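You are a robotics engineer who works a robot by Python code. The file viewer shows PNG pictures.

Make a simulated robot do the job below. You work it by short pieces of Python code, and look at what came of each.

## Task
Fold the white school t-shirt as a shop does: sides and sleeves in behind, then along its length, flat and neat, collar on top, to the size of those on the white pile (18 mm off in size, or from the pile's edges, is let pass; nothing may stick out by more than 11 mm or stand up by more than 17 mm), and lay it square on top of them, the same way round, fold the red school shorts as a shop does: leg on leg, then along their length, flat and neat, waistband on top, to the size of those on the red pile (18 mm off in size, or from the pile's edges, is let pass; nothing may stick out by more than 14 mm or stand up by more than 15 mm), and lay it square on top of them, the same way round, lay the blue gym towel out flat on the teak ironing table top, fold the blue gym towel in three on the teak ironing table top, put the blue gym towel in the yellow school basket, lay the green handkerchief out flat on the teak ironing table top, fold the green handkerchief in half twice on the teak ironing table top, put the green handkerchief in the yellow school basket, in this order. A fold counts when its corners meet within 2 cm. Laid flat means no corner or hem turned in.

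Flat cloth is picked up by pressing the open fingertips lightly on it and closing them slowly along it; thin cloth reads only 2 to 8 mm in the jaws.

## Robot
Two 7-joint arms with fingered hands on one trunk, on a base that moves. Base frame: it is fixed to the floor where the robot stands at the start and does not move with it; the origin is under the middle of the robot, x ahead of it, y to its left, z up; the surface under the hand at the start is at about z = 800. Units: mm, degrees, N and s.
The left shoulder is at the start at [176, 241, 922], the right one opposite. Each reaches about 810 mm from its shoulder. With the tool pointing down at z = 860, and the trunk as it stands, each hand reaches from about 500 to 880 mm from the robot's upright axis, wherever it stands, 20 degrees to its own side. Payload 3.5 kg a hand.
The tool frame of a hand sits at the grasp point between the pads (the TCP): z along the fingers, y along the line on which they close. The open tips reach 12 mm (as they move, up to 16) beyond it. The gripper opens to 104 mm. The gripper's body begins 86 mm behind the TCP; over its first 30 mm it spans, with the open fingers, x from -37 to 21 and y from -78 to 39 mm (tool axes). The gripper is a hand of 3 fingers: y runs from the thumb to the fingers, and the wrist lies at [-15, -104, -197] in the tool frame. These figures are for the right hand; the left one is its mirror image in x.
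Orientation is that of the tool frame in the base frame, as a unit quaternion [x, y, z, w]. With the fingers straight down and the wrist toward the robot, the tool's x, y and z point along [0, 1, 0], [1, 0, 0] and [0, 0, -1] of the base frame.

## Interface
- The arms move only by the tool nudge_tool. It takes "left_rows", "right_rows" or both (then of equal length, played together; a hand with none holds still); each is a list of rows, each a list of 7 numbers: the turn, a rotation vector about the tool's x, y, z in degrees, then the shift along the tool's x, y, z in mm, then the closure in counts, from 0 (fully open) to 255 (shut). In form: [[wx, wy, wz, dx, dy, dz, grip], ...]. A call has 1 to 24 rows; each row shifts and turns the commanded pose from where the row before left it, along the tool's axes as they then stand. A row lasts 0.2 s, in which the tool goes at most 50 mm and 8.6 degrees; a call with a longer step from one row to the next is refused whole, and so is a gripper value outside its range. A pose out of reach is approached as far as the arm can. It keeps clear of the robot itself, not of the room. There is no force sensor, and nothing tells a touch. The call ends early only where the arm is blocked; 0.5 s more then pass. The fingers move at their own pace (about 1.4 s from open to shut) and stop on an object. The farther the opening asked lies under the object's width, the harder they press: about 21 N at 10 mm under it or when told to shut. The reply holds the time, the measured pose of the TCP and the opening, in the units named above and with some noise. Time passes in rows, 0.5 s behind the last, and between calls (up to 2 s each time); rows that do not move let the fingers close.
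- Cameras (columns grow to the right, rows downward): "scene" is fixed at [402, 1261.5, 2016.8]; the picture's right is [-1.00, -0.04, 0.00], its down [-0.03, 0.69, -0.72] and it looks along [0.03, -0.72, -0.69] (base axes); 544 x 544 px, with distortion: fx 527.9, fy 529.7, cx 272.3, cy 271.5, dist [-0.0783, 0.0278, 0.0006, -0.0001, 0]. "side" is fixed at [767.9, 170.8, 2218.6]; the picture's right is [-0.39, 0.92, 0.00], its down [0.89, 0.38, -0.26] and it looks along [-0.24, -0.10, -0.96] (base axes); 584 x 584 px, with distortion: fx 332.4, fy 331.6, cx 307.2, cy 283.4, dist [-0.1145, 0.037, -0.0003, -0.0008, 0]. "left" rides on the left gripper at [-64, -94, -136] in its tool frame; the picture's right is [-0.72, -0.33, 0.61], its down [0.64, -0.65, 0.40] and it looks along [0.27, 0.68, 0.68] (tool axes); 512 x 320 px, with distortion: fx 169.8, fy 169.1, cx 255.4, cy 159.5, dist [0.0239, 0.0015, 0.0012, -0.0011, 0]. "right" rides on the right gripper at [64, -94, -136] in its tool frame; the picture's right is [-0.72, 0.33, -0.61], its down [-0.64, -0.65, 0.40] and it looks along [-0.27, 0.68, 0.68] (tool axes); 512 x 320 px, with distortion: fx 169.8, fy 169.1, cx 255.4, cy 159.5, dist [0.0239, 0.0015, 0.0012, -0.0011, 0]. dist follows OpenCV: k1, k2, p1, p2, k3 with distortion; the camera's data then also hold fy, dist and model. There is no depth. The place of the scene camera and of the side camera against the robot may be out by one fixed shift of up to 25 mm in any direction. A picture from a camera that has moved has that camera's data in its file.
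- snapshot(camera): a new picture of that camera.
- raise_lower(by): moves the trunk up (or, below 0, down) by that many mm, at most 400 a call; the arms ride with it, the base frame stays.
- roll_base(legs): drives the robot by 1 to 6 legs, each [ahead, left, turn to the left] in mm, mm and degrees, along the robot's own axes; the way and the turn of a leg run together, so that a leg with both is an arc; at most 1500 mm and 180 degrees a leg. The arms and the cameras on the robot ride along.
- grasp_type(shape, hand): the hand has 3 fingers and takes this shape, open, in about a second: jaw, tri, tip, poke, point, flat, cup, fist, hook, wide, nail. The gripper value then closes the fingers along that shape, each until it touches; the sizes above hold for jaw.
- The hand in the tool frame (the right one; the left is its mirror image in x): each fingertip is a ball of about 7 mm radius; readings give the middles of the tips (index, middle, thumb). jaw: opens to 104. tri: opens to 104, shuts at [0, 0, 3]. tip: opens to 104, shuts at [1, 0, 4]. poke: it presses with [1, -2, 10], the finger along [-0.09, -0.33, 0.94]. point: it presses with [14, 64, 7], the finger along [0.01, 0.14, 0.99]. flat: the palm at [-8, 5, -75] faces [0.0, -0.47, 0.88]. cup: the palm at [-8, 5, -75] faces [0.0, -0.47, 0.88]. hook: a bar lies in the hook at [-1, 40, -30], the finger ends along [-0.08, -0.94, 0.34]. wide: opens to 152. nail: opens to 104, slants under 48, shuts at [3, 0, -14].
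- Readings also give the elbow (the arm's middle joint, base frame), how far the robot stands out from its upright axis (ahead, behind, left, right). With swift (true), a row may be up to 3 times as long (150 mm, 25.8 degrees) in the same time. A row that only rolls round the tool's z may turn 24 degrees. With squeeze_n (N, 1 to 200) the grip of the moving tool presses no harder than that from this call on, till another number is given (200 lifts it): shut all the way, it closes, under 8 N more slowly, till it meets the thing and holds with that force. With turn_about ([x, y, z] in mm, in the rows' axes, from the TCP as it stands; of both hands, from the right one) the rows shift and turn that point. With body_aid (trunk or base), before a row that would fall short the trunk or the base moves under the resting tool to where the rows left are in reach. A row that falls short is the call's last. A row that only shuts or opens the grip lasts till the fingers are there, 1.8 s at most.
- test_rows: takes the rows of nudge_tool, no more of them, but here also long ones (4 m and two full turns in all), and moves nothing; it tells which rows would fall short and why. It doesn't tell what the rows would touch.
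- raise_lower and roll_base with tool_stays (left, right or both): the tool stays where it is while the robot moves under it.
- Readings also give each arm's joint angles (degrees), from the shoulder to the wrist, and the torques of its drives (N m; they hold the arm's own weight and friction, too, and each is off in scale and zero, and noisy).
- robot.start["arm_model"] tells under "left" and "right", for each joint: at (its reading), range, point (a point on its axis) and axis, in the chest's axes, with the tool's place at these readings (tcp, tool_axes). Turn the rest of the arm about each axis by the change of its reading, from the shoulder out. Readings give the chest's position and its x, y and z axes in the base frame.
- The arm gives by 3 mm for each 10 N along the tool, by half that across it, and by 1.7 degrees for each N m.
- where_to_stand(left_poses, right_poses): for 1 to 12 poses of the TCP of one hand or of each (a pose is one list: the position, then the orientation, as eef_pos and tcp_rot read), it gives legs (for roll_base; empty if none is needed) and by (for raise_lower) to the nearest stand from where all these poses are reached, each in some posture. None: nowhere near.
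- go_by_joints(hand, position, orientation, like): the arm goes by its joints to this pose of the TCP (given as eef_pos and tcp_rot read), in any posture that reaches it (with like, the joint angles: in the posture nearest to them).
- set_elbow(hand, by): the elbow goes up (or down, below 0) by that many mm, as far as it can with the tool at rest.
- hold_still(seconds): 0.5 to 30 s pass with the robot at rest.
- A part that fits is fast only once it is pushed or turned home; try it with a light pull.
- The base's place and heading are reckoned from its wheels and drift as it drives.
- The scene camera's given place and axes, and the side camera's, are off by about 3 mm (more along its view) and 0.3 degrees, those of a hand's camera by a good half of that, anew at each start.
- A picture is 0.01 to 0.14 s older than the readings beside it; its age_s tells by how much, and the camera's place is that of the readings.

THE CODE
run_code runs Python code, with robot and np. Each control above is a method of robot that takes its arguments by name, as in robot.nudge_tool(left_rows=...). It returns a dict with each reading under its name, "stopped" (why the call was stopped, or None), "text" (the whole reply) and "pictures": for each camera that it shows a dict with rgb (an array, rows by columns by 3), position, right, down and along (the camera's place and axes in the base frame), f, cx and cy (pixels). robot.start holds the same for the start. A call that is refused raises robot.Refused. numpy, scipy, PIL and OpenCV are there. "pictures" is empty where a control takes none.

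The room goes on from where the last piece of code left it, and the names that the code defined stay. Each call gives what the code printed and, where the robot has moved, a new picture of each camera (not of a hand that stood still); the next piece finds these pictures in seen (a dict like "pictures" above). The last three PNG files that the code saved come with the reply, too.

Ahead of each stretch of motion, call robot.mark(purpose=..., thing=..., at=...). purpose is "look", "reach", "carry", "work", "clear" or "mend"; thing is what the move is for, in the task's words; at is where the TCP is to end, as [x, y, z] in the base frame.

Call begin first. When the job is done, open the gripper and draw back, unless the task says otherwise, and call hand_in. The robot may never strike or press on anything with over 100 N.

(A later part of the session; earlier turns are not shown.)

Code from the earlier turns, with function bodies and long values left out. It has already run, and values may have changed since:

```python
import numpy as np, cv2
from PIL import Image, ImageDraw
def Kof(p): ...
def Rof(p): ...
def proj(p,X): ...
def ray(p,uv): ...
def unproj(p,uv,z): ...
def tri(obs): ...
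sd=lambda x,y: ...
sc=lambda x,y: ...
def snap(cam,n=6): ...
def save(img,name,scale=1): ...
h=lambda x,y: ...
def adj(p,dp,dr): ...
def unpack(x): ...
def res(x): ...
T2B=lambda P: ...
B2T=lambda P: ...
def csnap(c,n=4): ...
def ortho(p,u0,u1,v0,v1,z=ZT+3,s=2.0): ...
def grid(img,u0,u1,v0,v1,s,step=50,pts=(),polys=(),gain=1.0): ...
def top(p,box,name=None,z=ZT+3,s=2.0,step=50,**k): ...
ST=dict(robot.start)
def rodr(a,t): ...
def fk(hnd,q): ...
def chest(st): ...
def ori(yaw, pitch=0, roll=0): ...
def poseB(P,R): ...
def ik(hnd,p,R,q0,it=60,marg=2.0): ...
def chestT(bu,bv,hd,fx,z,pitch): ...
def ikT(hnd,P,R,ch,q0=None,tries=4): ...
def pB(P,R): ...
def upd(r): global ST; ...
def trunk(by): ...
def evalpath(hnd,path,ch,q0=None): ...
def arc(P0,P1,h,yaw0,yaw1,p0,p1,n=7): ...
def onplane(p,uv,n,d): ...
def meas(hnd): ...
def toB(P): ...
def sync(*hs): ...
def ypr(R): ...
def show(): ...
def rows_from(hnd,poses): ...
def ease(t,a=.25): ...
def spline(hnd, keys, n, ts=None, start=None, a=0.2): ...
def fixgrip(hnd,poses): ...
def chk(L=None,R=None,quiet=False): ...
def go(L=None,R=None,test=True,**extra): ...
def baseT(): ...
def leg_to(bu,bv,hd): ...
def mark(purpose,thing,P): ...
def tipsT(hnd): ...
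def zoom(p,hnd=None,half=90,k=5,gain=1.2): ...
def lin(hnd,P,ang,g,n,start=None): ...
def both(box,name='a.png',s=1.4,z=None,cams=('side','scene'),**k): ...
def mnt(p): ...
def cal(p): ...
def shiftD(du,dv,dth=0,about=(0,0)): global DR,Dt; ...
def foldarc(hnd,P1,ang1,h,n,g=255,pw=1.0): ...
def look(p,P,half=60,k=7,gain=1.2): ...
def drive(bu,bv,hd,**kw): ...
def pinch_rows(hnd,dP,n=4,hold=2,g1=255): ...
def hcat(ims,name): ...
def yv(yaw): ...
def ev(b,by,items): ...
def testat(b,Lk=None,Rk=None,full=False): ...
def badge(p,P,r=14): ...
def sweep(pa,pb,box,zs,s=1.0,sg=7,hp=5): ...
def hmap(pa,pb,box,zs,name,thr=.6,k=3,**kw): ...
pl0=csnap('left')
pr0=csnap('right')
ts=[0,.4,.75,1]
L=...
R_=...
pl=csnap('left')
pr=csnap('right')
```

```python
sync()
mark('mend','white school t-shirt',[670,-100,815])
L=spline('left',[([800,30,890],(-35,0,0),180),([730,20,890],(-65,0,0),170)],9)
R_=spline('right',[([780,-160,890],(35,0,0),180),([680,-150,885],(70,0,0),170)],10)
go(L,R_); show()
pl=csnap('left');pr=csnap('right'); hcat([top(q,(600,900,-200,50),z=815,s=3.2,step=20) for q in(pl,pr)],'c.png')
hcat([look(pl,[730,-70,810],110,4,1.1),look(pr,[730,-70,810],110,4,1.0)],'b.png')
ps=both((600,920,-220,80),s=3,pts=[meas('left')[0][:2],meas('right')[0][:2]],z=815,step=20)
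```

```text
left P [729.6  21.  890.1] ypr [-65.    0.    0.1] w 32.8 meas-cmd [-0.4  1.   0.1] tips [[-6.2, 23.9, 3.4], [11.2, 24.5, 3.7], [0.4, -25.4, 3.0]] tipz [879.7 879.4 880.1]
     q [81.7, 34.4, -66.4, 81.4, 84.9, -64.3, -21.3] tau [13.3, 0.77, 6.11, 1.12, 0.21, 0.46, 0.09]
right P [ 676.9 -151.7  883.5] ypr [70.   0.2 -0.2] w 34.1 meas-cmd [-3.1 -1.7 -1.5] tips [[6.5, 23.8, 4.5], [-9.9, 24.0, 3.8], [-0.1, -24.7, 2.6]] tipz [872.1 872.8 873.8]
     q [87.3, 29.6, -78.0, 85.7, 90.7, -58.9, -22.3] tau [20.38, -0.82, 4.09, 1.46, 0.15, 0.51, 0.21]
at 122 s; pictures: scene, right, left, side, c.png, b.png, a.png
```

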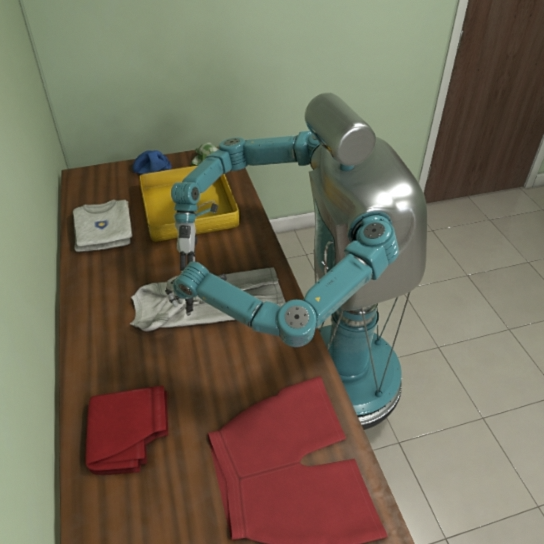

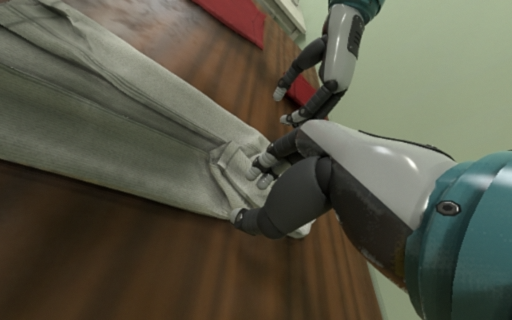

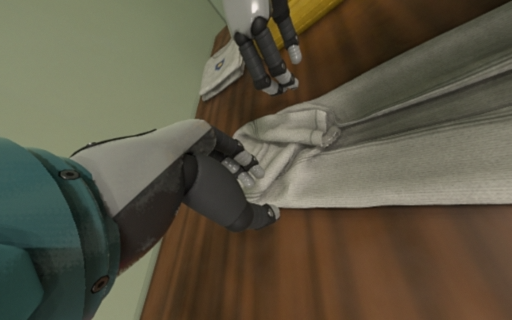

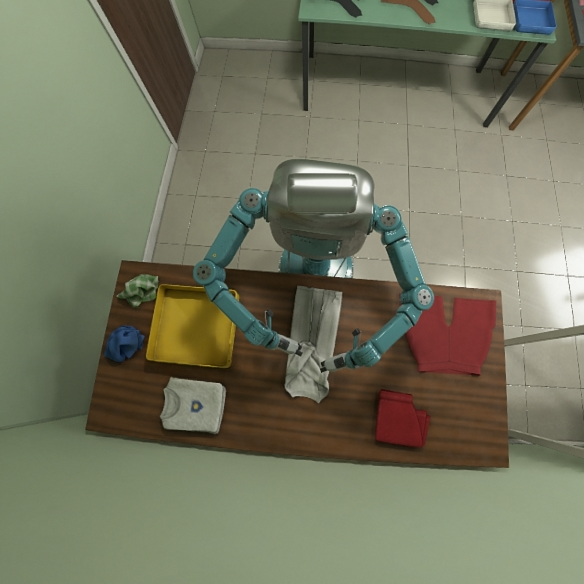

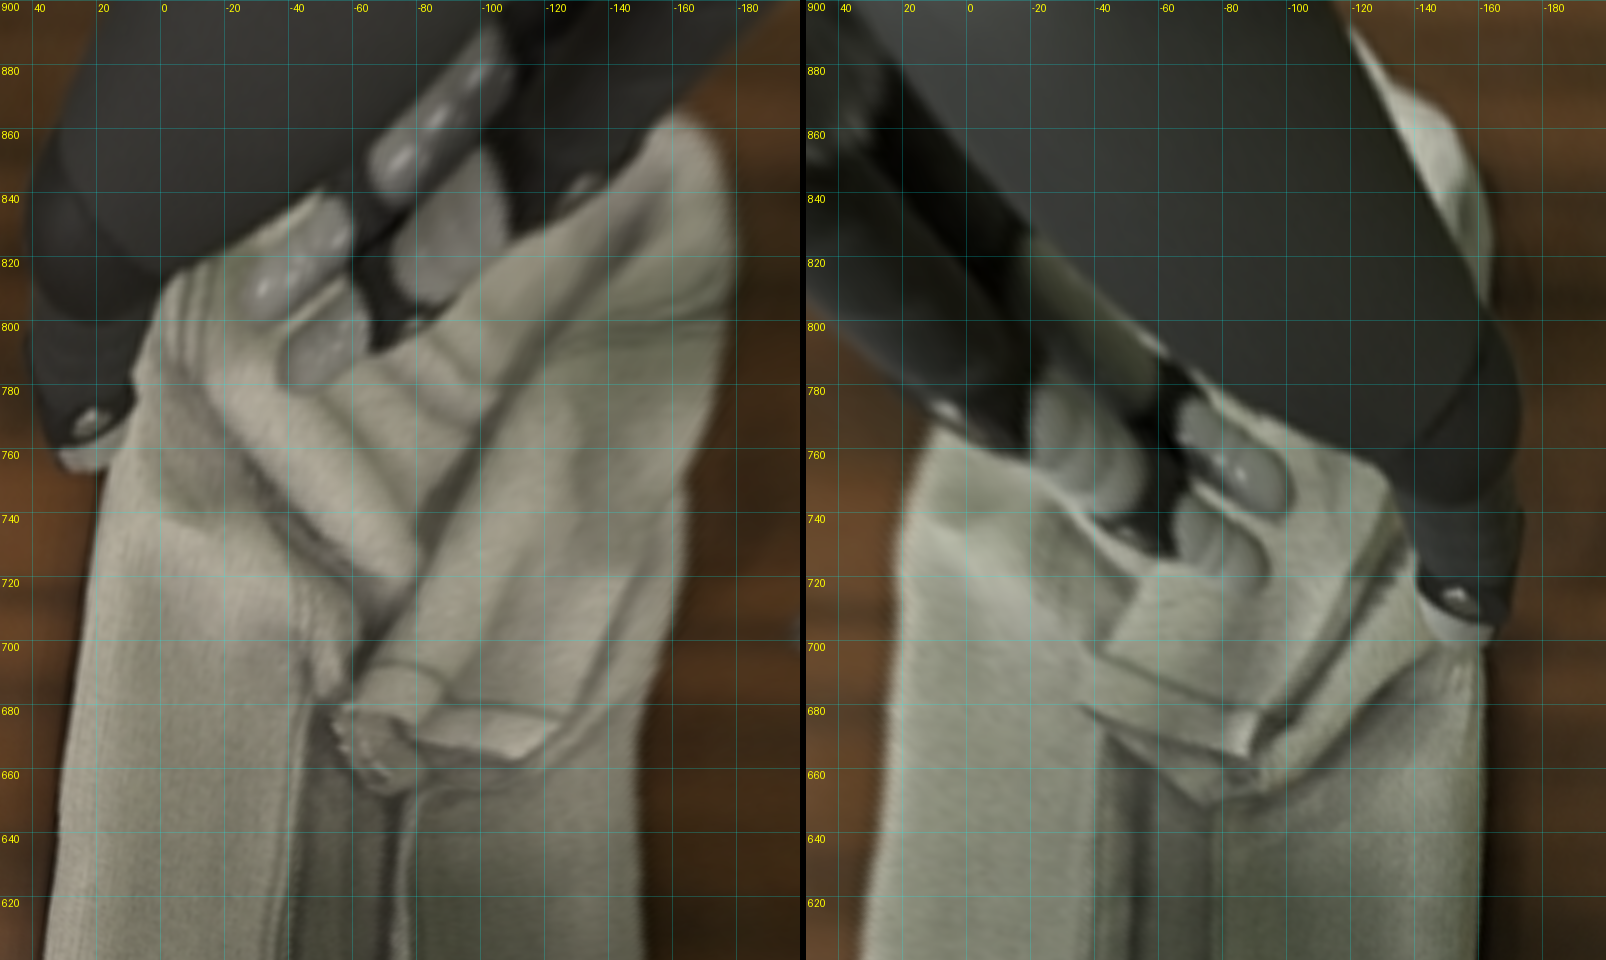

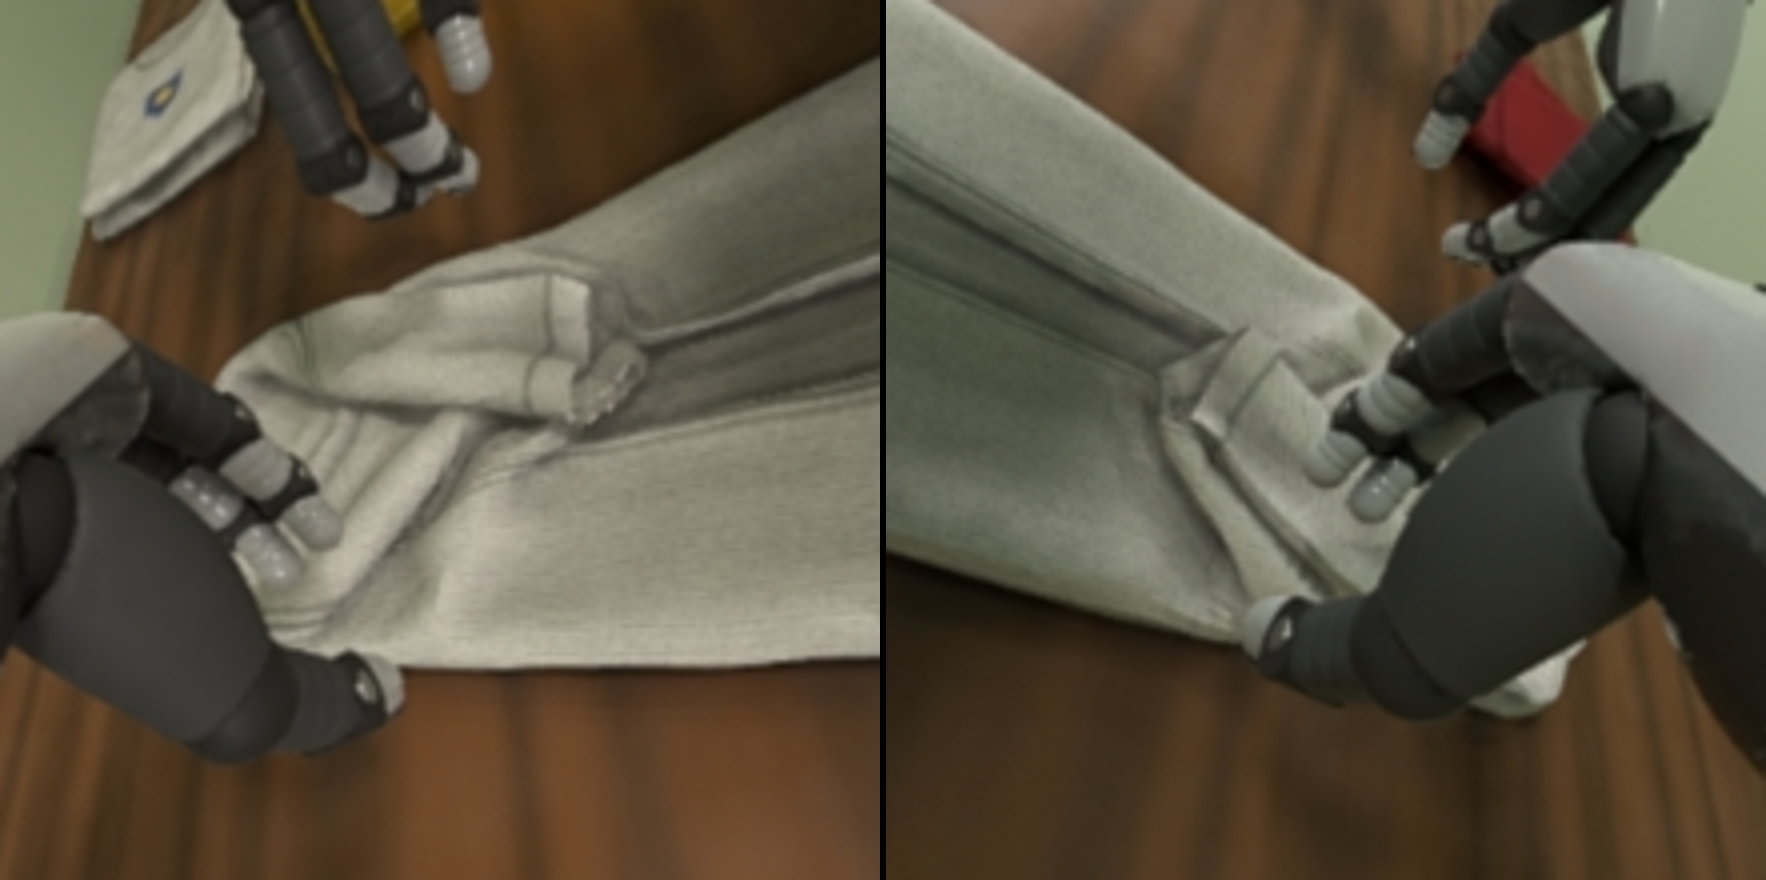

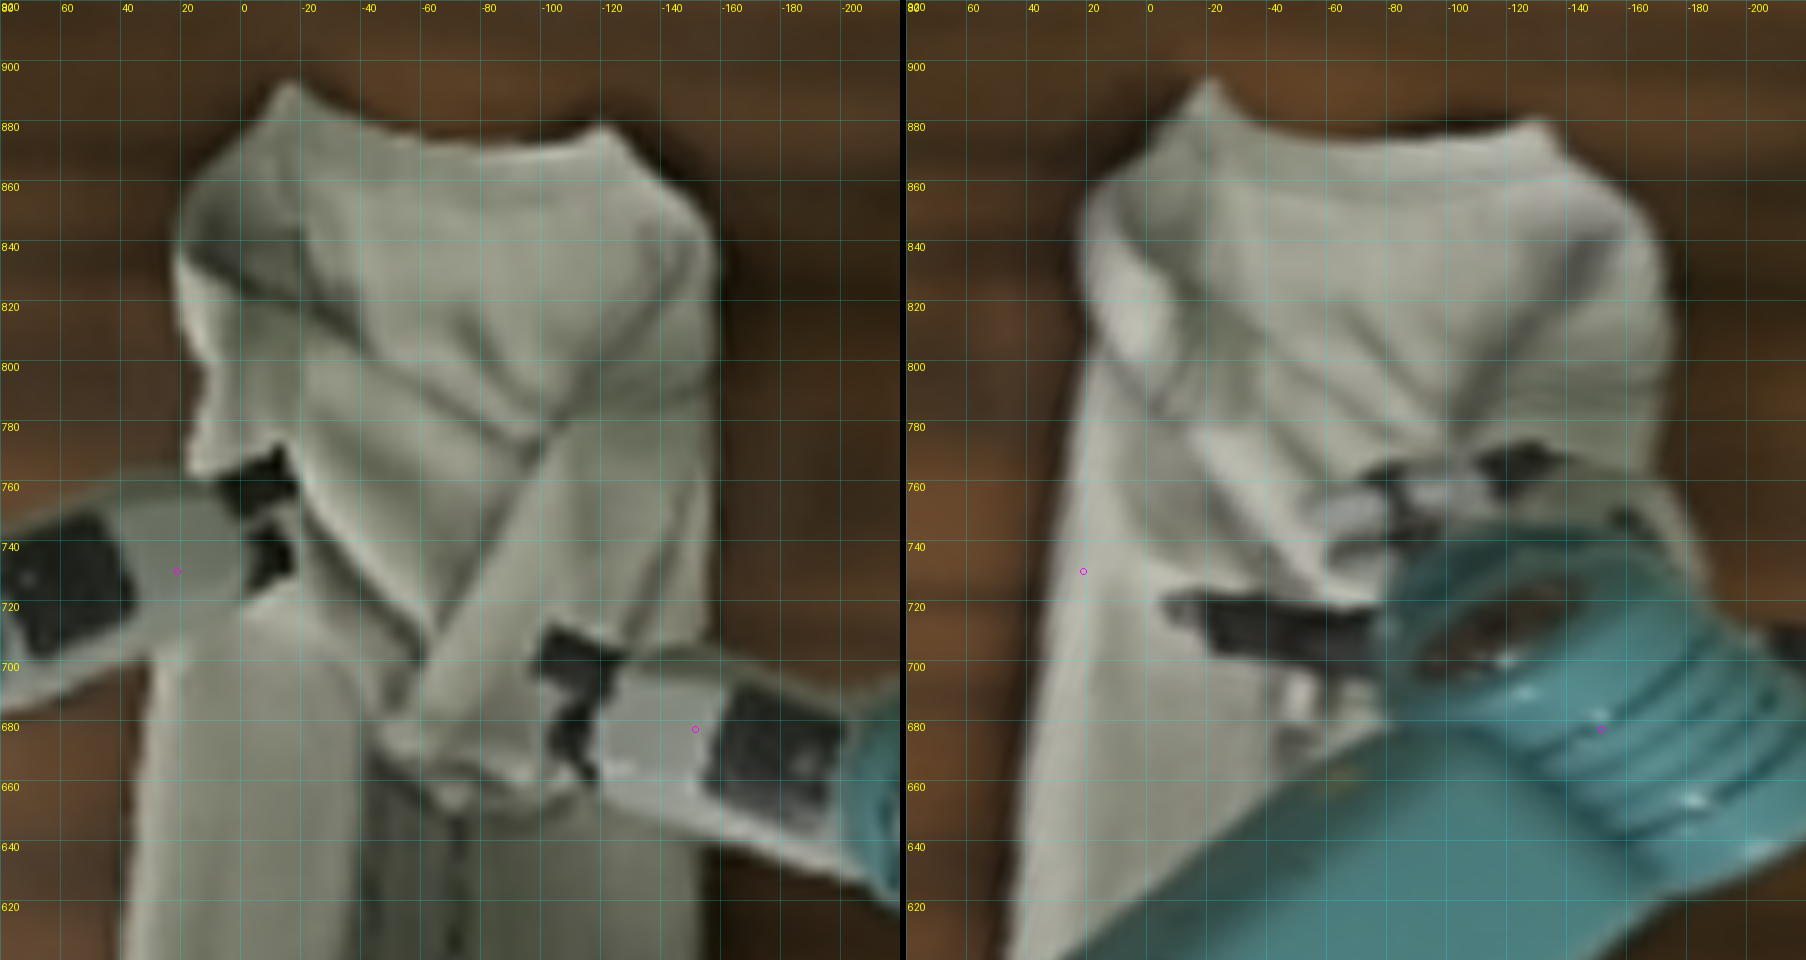

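```python
sync()
R_=spline('right',[([677,-90,855],(78,0,0),185),([677,-84,825],(78,0,0),185)],6)
L=spline('left',[([735,60,890],(-65,0,0),185)],6)
go(L,R_); pr0=csnap('right')
go(None,pinch_rows('right',yv(78)*4,n=5,hold=3)); show()
R_=spline('right',[([685,-90,865],(80,0,0),255),([715,-120,905],(83,0,0),255)],7)
go(None,R_); show()
pl=csnap('left');pr=csnap('right'); hcat([look(pl,[730,-90,840],110,4,1.1),zoom(pr,half=110,k=4,gain=1)],'b.png')
ps=both((600,920,-220,80),s=3,pts=[meas('left')[0][:2],meas('right')[0][:2]],z=815,step=20)
```

```text
left P [736.1  58.7 889.3] ypr [-64.9   0.    0.1] w 28.6 meas-cmd [ 1.1 -1.3 -0.7] tips [[-5.9, 20.7, 3.7], [10.4, 21.0, 4.5], [0.3, -23.2, 3.0]] tipz [878.6 877.8 879.3]
     q [80.5, 38.1, -64.4, 79.9, 87.9, -65.4, -27.1] tau [12.51, 1.8, 6.59, 1.44, 0.24, 0.46, 0.06]
right P [681.2 -80.  827.1] ypr [77.6 -0.2  0. ] w 2.6 meas-cmd [3.4 0.1 2.1] tips [[4.1, 5.8, 3.3], [-10.9, 4.5, 2.2], [-1.7, 1.6, -1.5]] tipz [816.8 817.9 821.6]
     q [83.0, 15.4, -80.4, 71.2, 90.7, -56.2, -32.4] tau [20.44, -0.84, 3.7, 2.27, 0.14, 0.56, 0.16]
left P [736.2  58.7 889.3] ypr [-64.9   0.    0.1] w 28.6 meas-cmd [ 1.2 -1.3 -0.7] tips [[-5.9, 20.7, 3.7], [10.4, 21.0, 4.5], [0.3, -23.2, 3.0]] tipz [878.6 877.8 879.3]
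     q [80.6, 38.2, -64.4, 80.1, 87.9, -65.5, -27.0] tau [12.33, 1.56, 6.72, 1.39, 0.27, 0.47, 0.03]
right P [ 717.6 -119.4  906.8] ypr [82.9  0.2  0.1] w 0.9 meas-cmd [2.6 0.6 1.8] tips [[4.0, 4.2, 3.7], [-9.6, 3.3, 1.1], [-2.7, 2.3, -0.9]] tipz [896.1 898.7 900.7]
     q [91.0, 14.8, -74.5, 60.1, 101.3, -69.3, -46.6] tau [21.79, -0.38, 3.26, 2.27, 0.21, 0.5, 0.21]
at 128 s; pictures: scene, right, left, side, b.png, a.png
```

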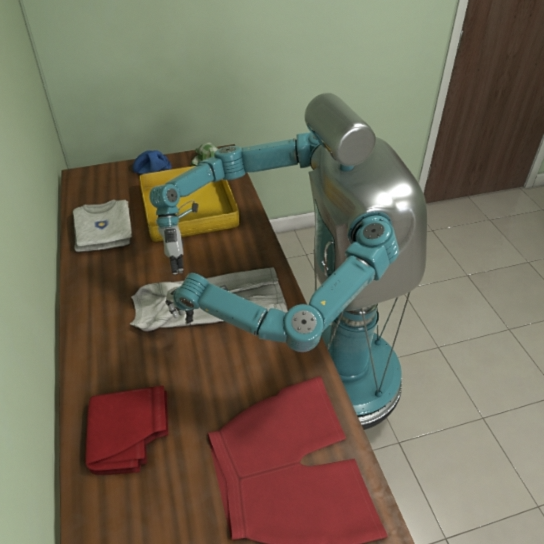

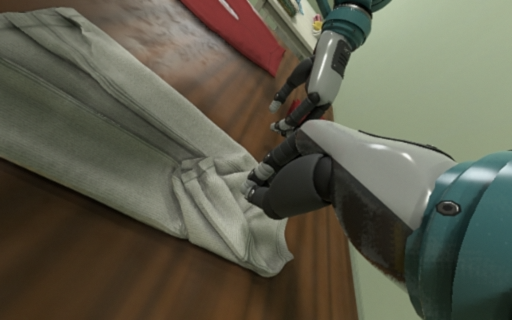

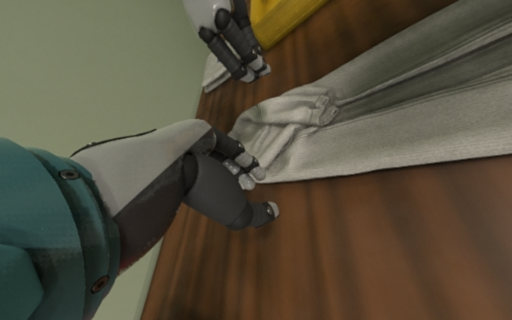

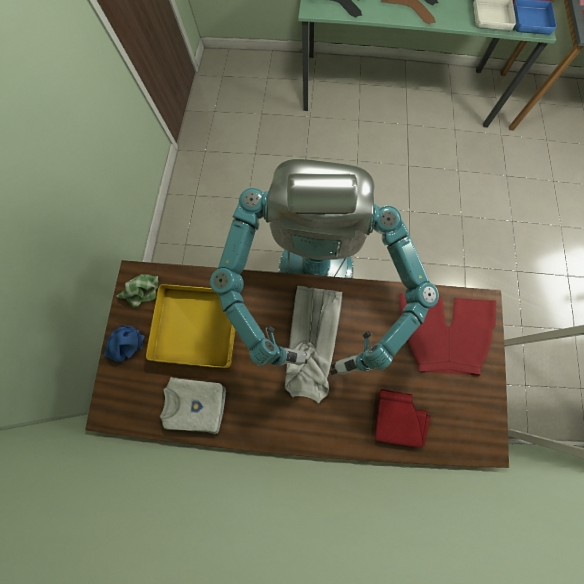

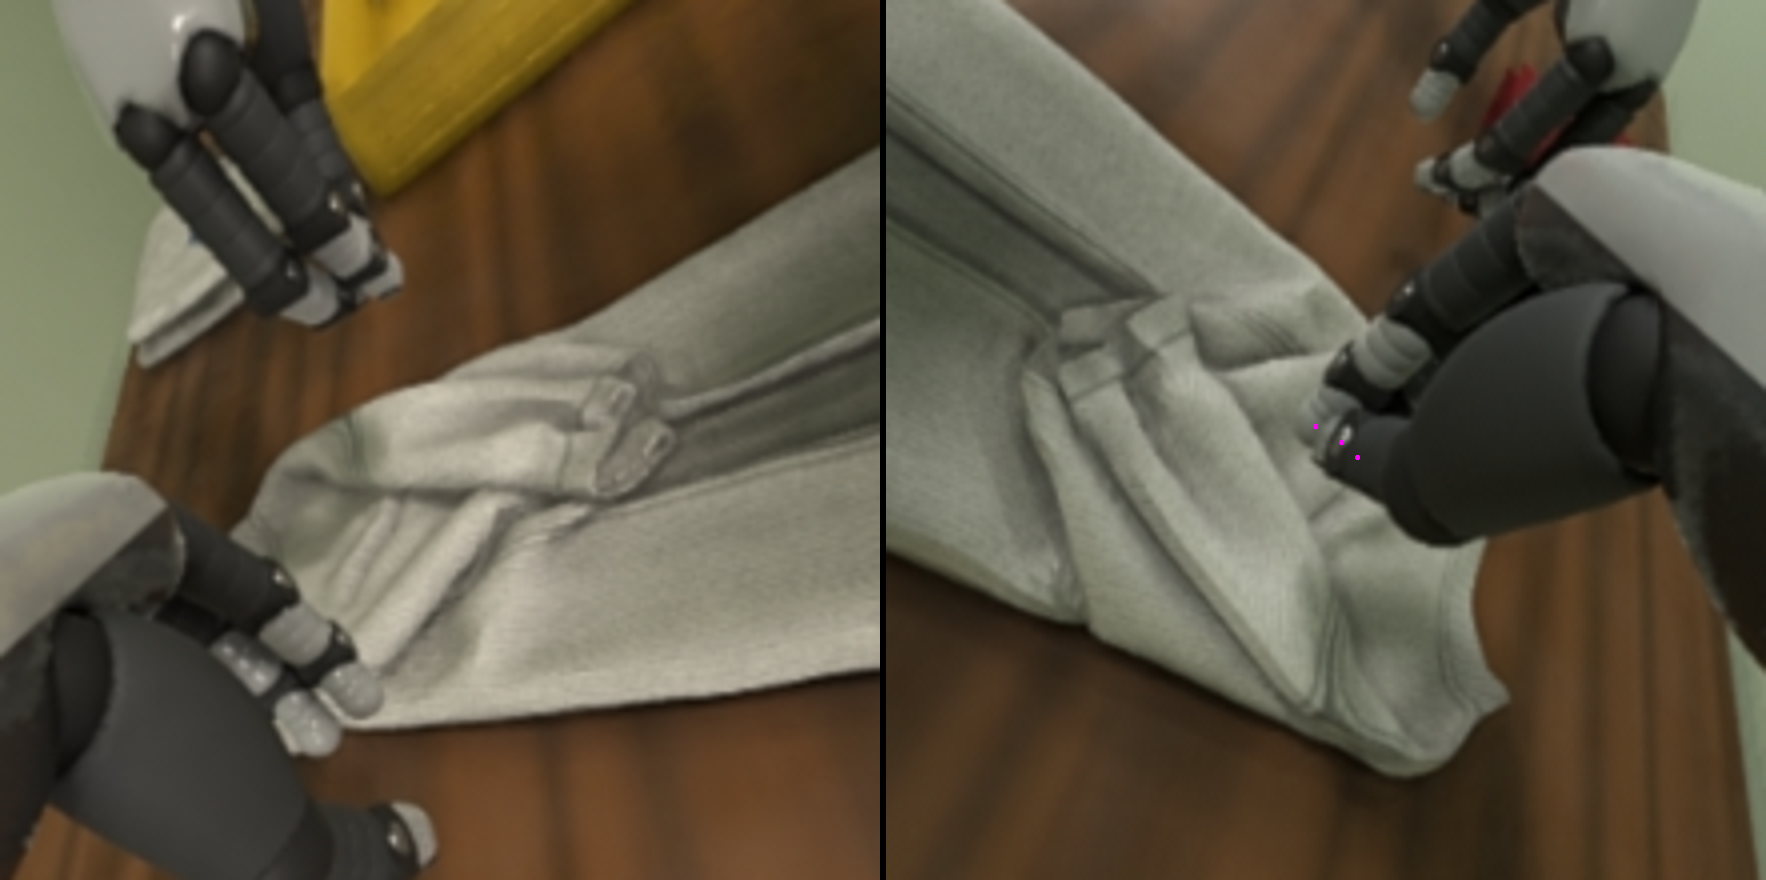

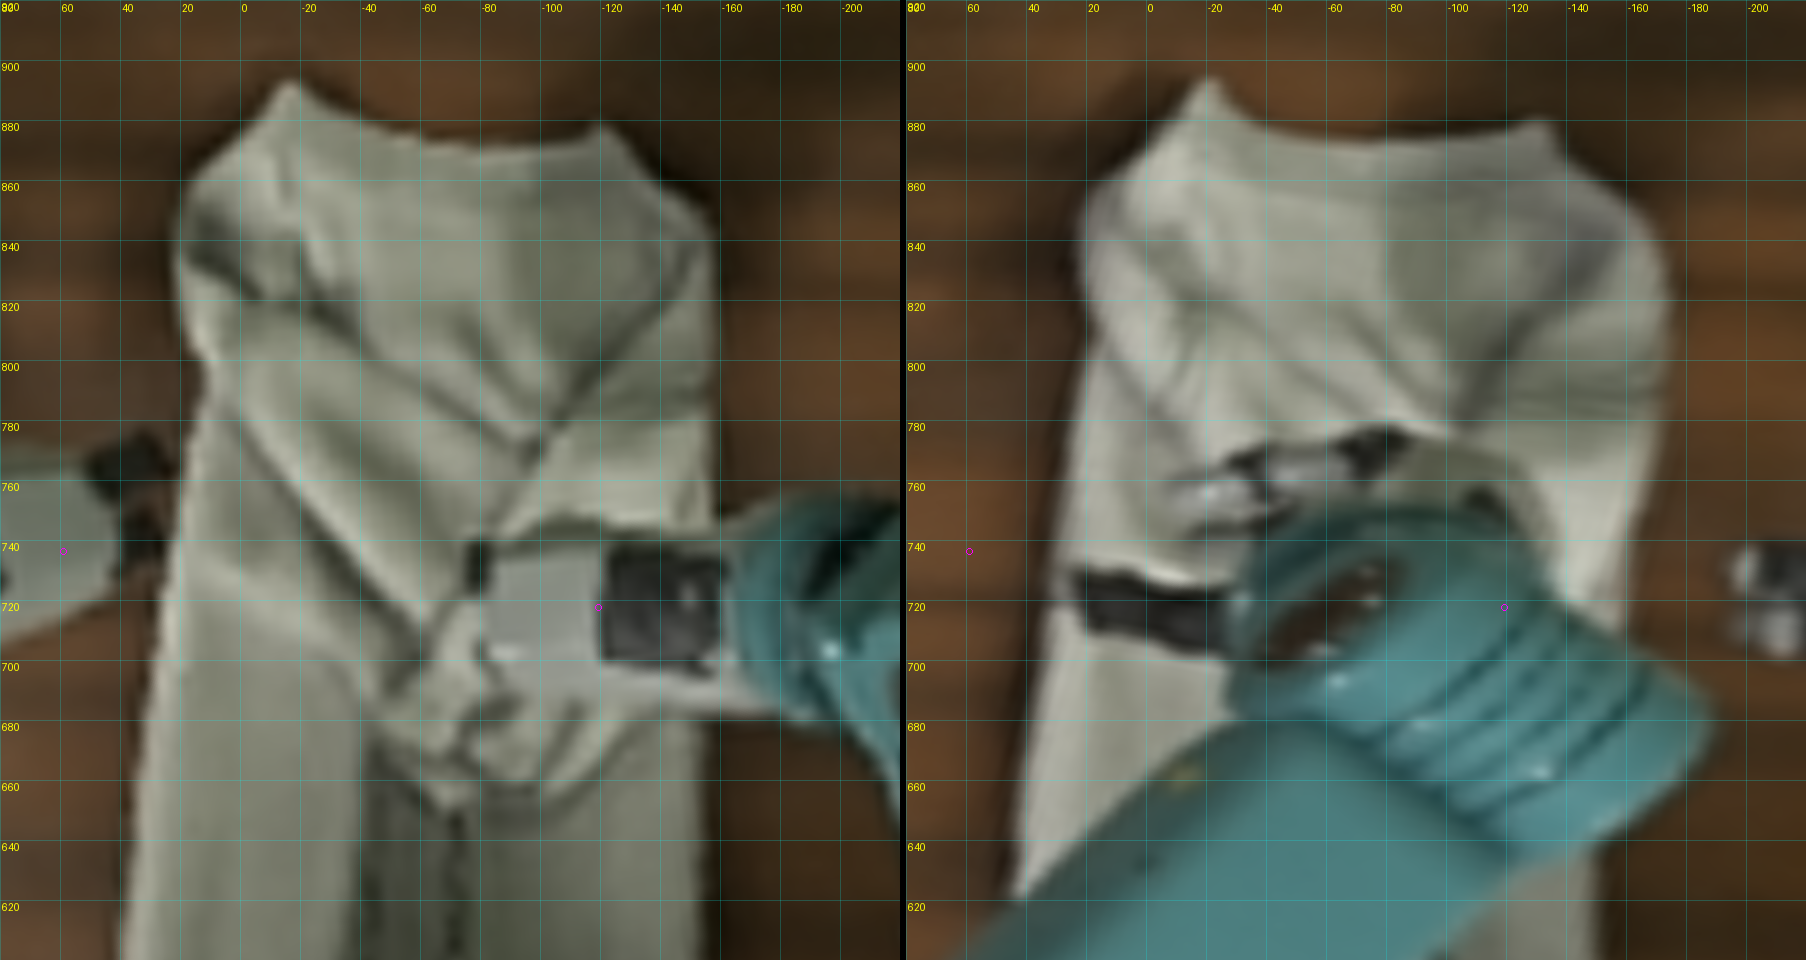

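```python
def gap(hnd):
    t=np.array(ST[hnd+'_fingertips']); return max(t[0,1],t[1,1])-t[2,1]
hcat([top(q,(620,780,-170,-20),z=825,s=5,step=20) for q in(pl,pr)],'c.png')
```

```text
at 128 s; pictures: c.png
```

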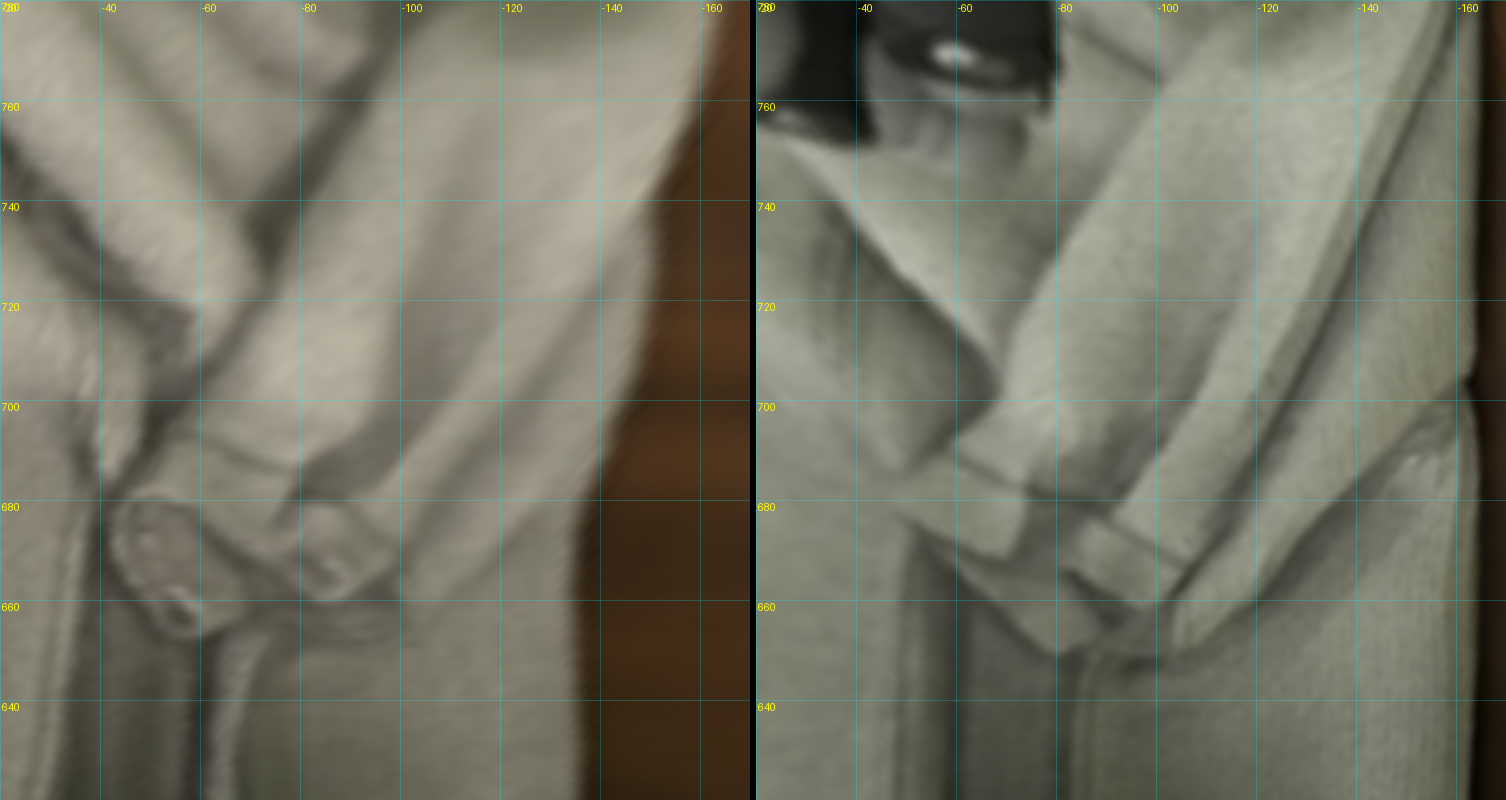

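```python
sync(); show()
pics=both((380,940,-240,120),s=1.7,z=812,step=50)
import inspect
```

```text
left P [736.2  58.7 889.3] ypr [-64.9   0.    0.1] w 28.6 meas-cmd [0. 0. 0.] tips [[-5.9, 20.7, 3.7], [10.4, 21.0, 4.5], [0.3, -23.2, 3.0]] tipz [878.6 877.8 879.3]
     q [80.6, 38.2, -64.4, 80.1, 87.9, -65.5, -27.0] tau [12.33, 1.56, 6.72, 1.39, 0.27, 0.47, 0.03]
right P [ 717.6 -119.4  906.8] ypr [82.9  0.2  0.1] w 0.9 meas-cmd [0. 0. 0.] tips [[4.0, 4.2, 3.7], [-9.6, 3.3, 1.1], [-2.7, 2.3, -0.9]] tipz [896.1 898.7 900.7]
     q [91.0, 14.8, -74.5, 60.1, 101.3, -69.3, -46.6] tau [21.79, -0.38, 3.26, 2.27, 0.21, 0.5, 0.21]
at 128 s; pictures: a.png
```

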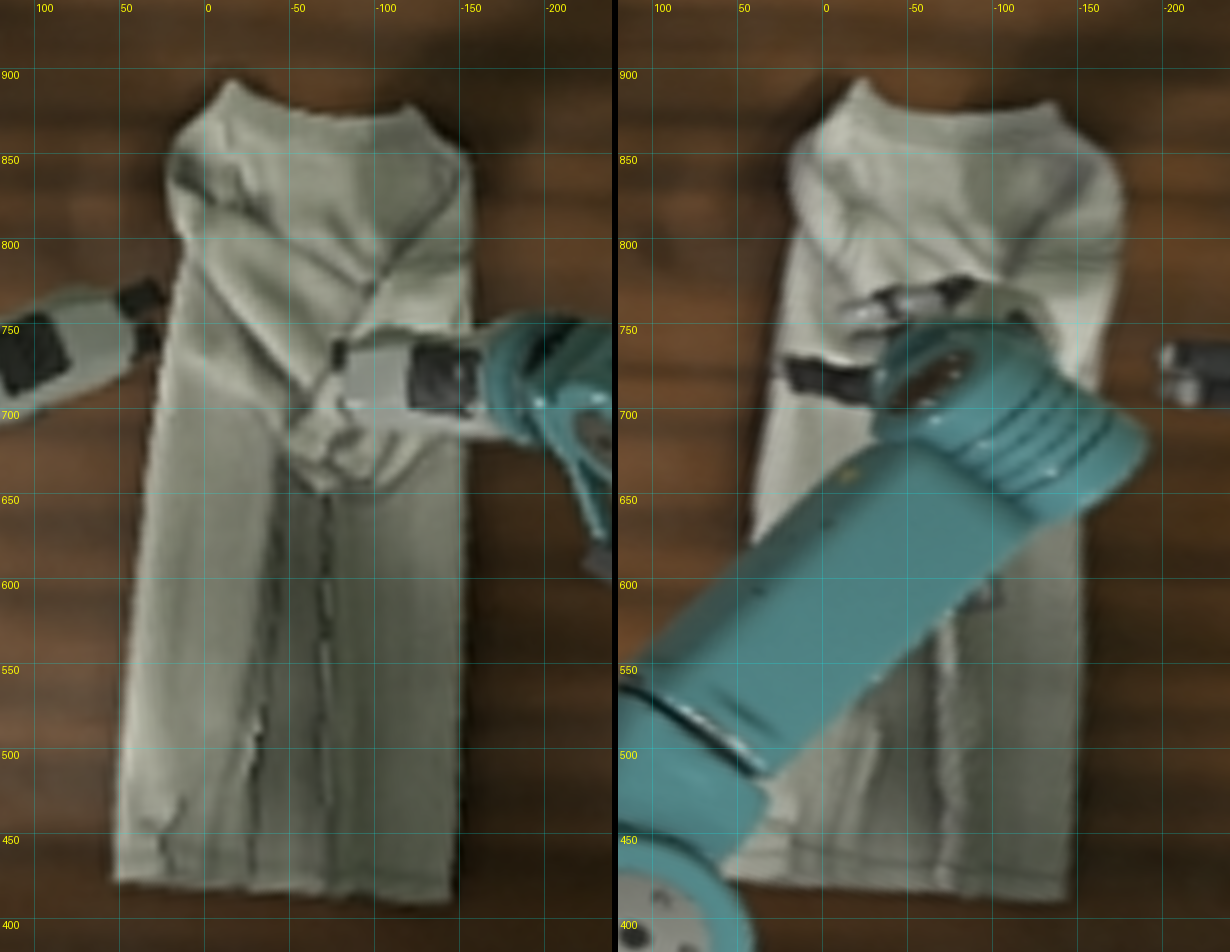

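```python
pl=csnap('left'); pr=csnap('right')
def big(p,k=2.4,gain=1.1): 
    im=Image.fromarray(np.clip(p['rgb']*gain,0,255).astype(np.uint8)); return im.resize((int(im.width*k),int(im.height*k)),Image.BICUBIC)
big(pl).save('a.png'); big(pr).save('b.png')
hcat([top(p,(600,920,-200,70),z=815,s=3,step=50) for p in (pl,pr)],'c.png')
```

```text
at 128 s; pictures: a.png, b.png, c.png
```

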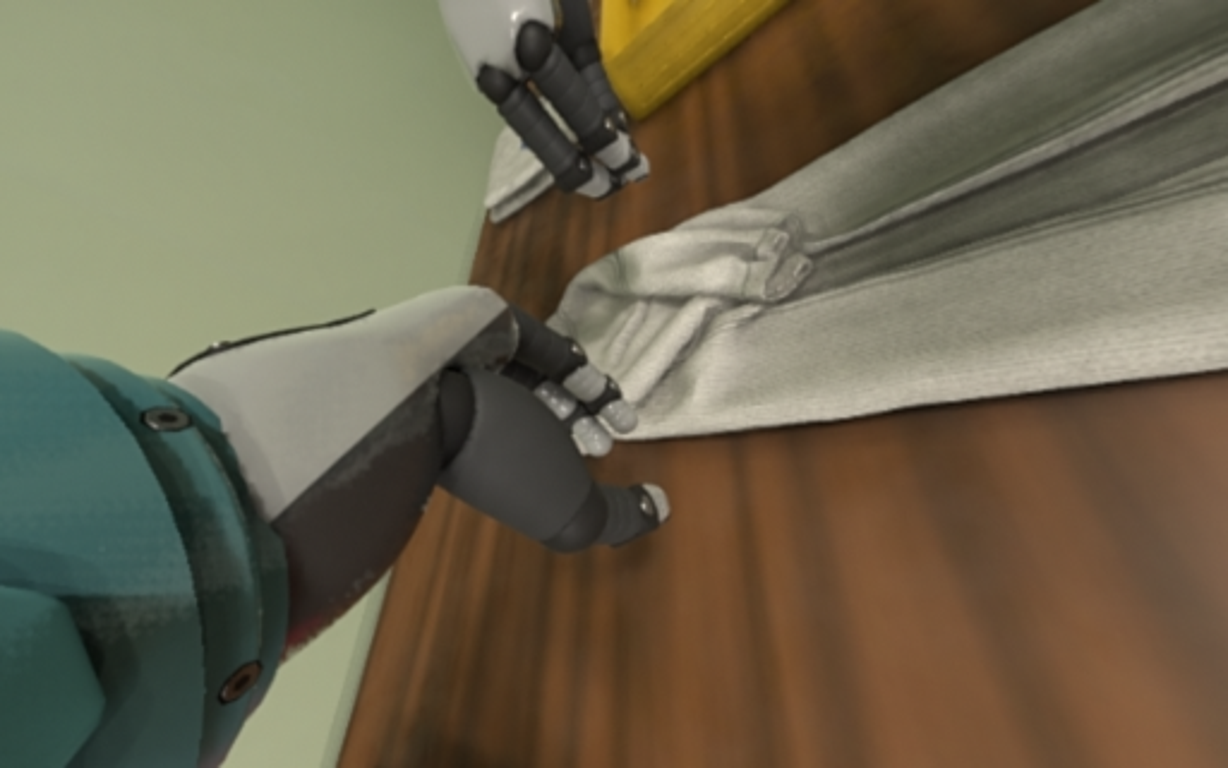

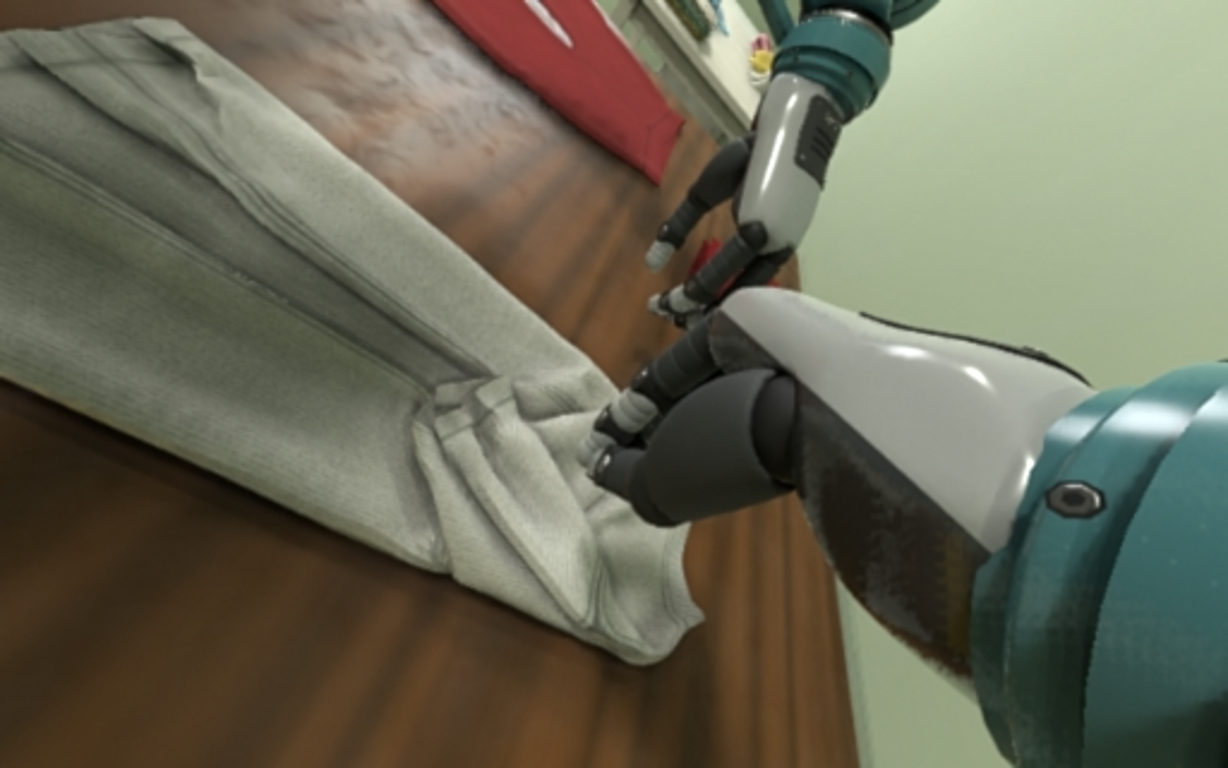

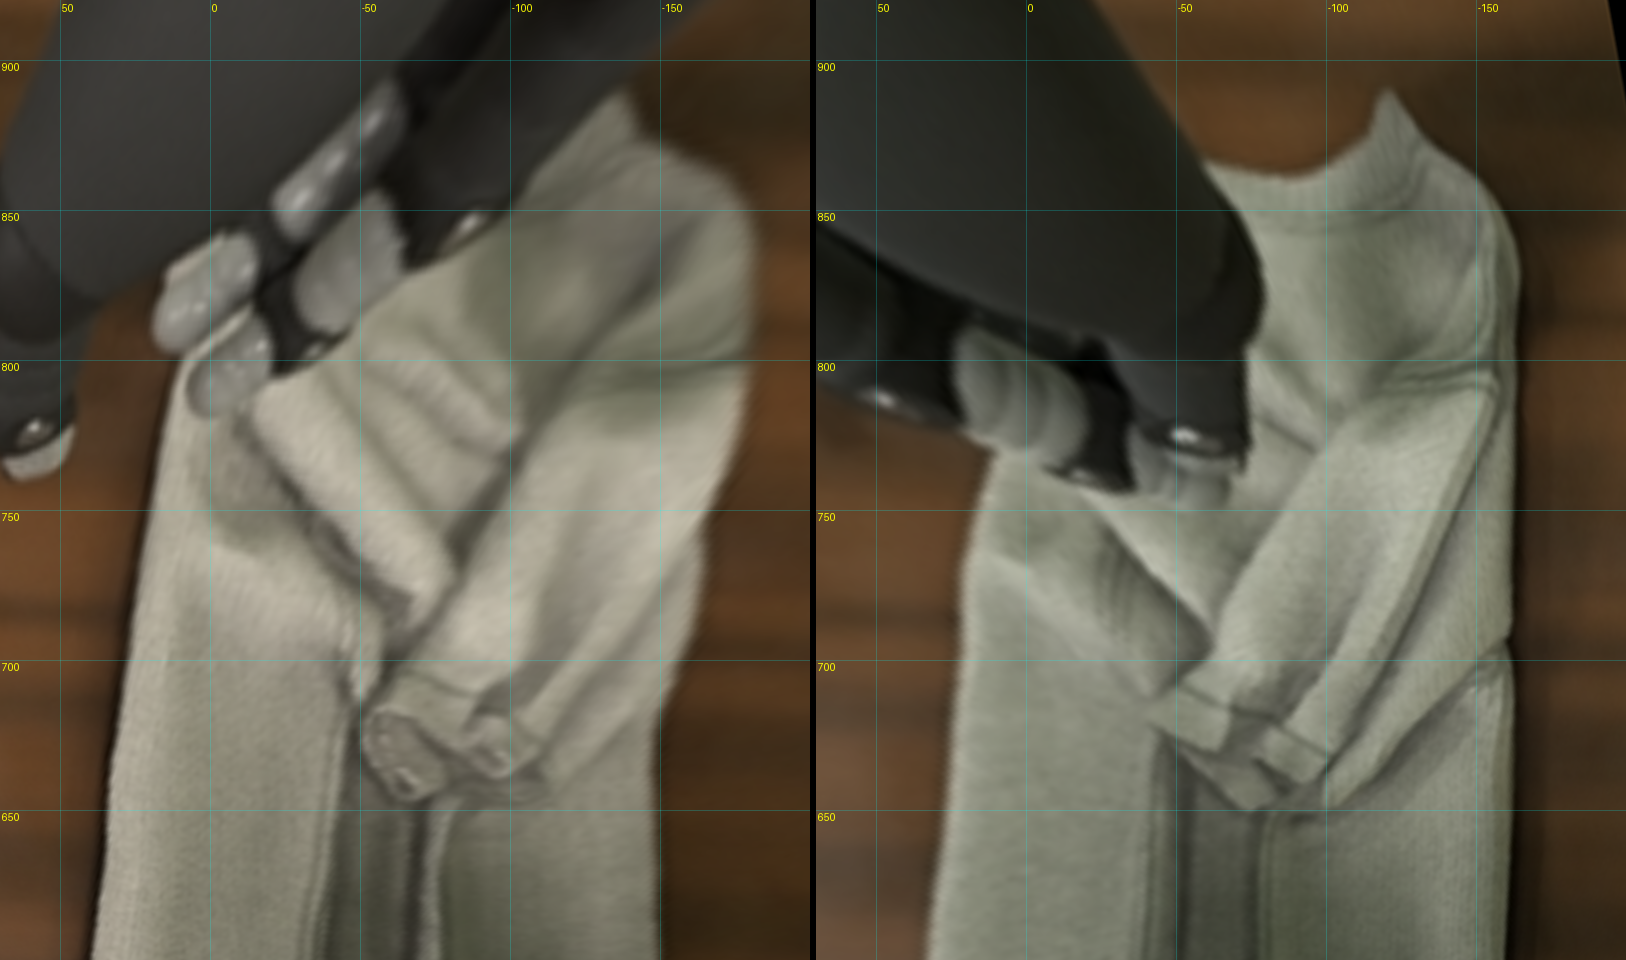

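```python
hcat([look(pl,(685,-90,818),40,11),look(pr,(685,-90,818),40,11)],'a.png')
g=hmap(pl,pr,(620,840,-190,50),np.arange(800,840,1.),'b.png',k=4,hp=8,sg=6)
for h in('left','right'):
    print([ (j['range']) for j in robot.start['arm_model'][h]['joints']] if 'joints' in robot.start['arm_model'][h] else robot.start['arm_model'][h])
print(pl['position'],B2T(pl['position']),B2T(pr['position']))
```

```text
{'at': [166.0, 16.97, -71.34, 69.54, 94.44, -115.17, 55.61], 'range': [[-66.0, 170.0], [-23.0, 147.0], [-147.0, 147.0], [2.0, 144.0], [-164.0, 164.0], [-115.0, 115.0], [-172.0, 172.0]], 'point': [[20.0, 173.5, 0.0], [20.0, 240.5, 0.0], [40.9, 266.9, 84.0], [82.8, 302.5, 289.8], [78.4, 252.9, 369.1], [50.5, 111.5, 491.8], [99.5, 111.5, 466.9]], 'axis': [[0.0, -1.0, 0.0], [-0.9703, 0.0, 0.242], [-0.2314, -0.2919, -0.928], [0.9419, -0.3059, -0.1387], [0.1472, 0.7469, -0.6484], [-0.3739, -0.5649, -0.7356], [-0.8914, -0.0002, 0.4533]], 'slides': [False, False, False, False, False, False, False], 'tcp': [231.0, 96.5, 360.5], 'tool_axes': [[-0.0002, 1.0, 0.0001], [0.8985, 0.0001, 0.4391], [0.4391, 0.0002, -0.8985]]}
{'at': [169.15, 45.94, -76.81, 86.14, 100.47, -115.17, 43.82], 'range': [[-66.0, 170.0], [-23.0, 147.0], [-147.0, 147.0], [2.0, 144.0], [-164.0, 164.0], [-115.0, 115.0], [-172.0, 172.0]], 'point': [[20.0, -173.5, 0.0], [20.0, -240.5, 0.0], [31.9, -305.5, 61.8], [56.8, -437.8, 227.0], [53.4, -403.8, 314.1], [37.6, -285.1, 460.7], [86.6, -285.1, 435.8]], 'axis': [[0.0, -1.0, 0.0], [0.9821, 0.0, -0.1883], [0.1309, -0.7186, 0.6829], [-0.9871, -0.1587, 0.0223], [-0.0833, 0.6272, 0.7744], [0.3139, -0.721, 0.6177], [0.8915, -0.0001, -0.4531]], 'slides': [False, False, False, False, False, False, False], 'tcp': [218.0, -270.1, 329.4], 'tool_axes': [[-0.0002, 1.0, -0.0007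], [0.8984, 0.0005, 0.4392], [0.4393, -0.0005, -0.8984]]}
[ 568.66447902  312.67767779 1022.58194   ] [ 637.87551878  119.42128132 1022.58194   ] [ 642.50888442 -205.3654336  1043.92496   ]
at 128 s; pictures: a.png, b.png
```

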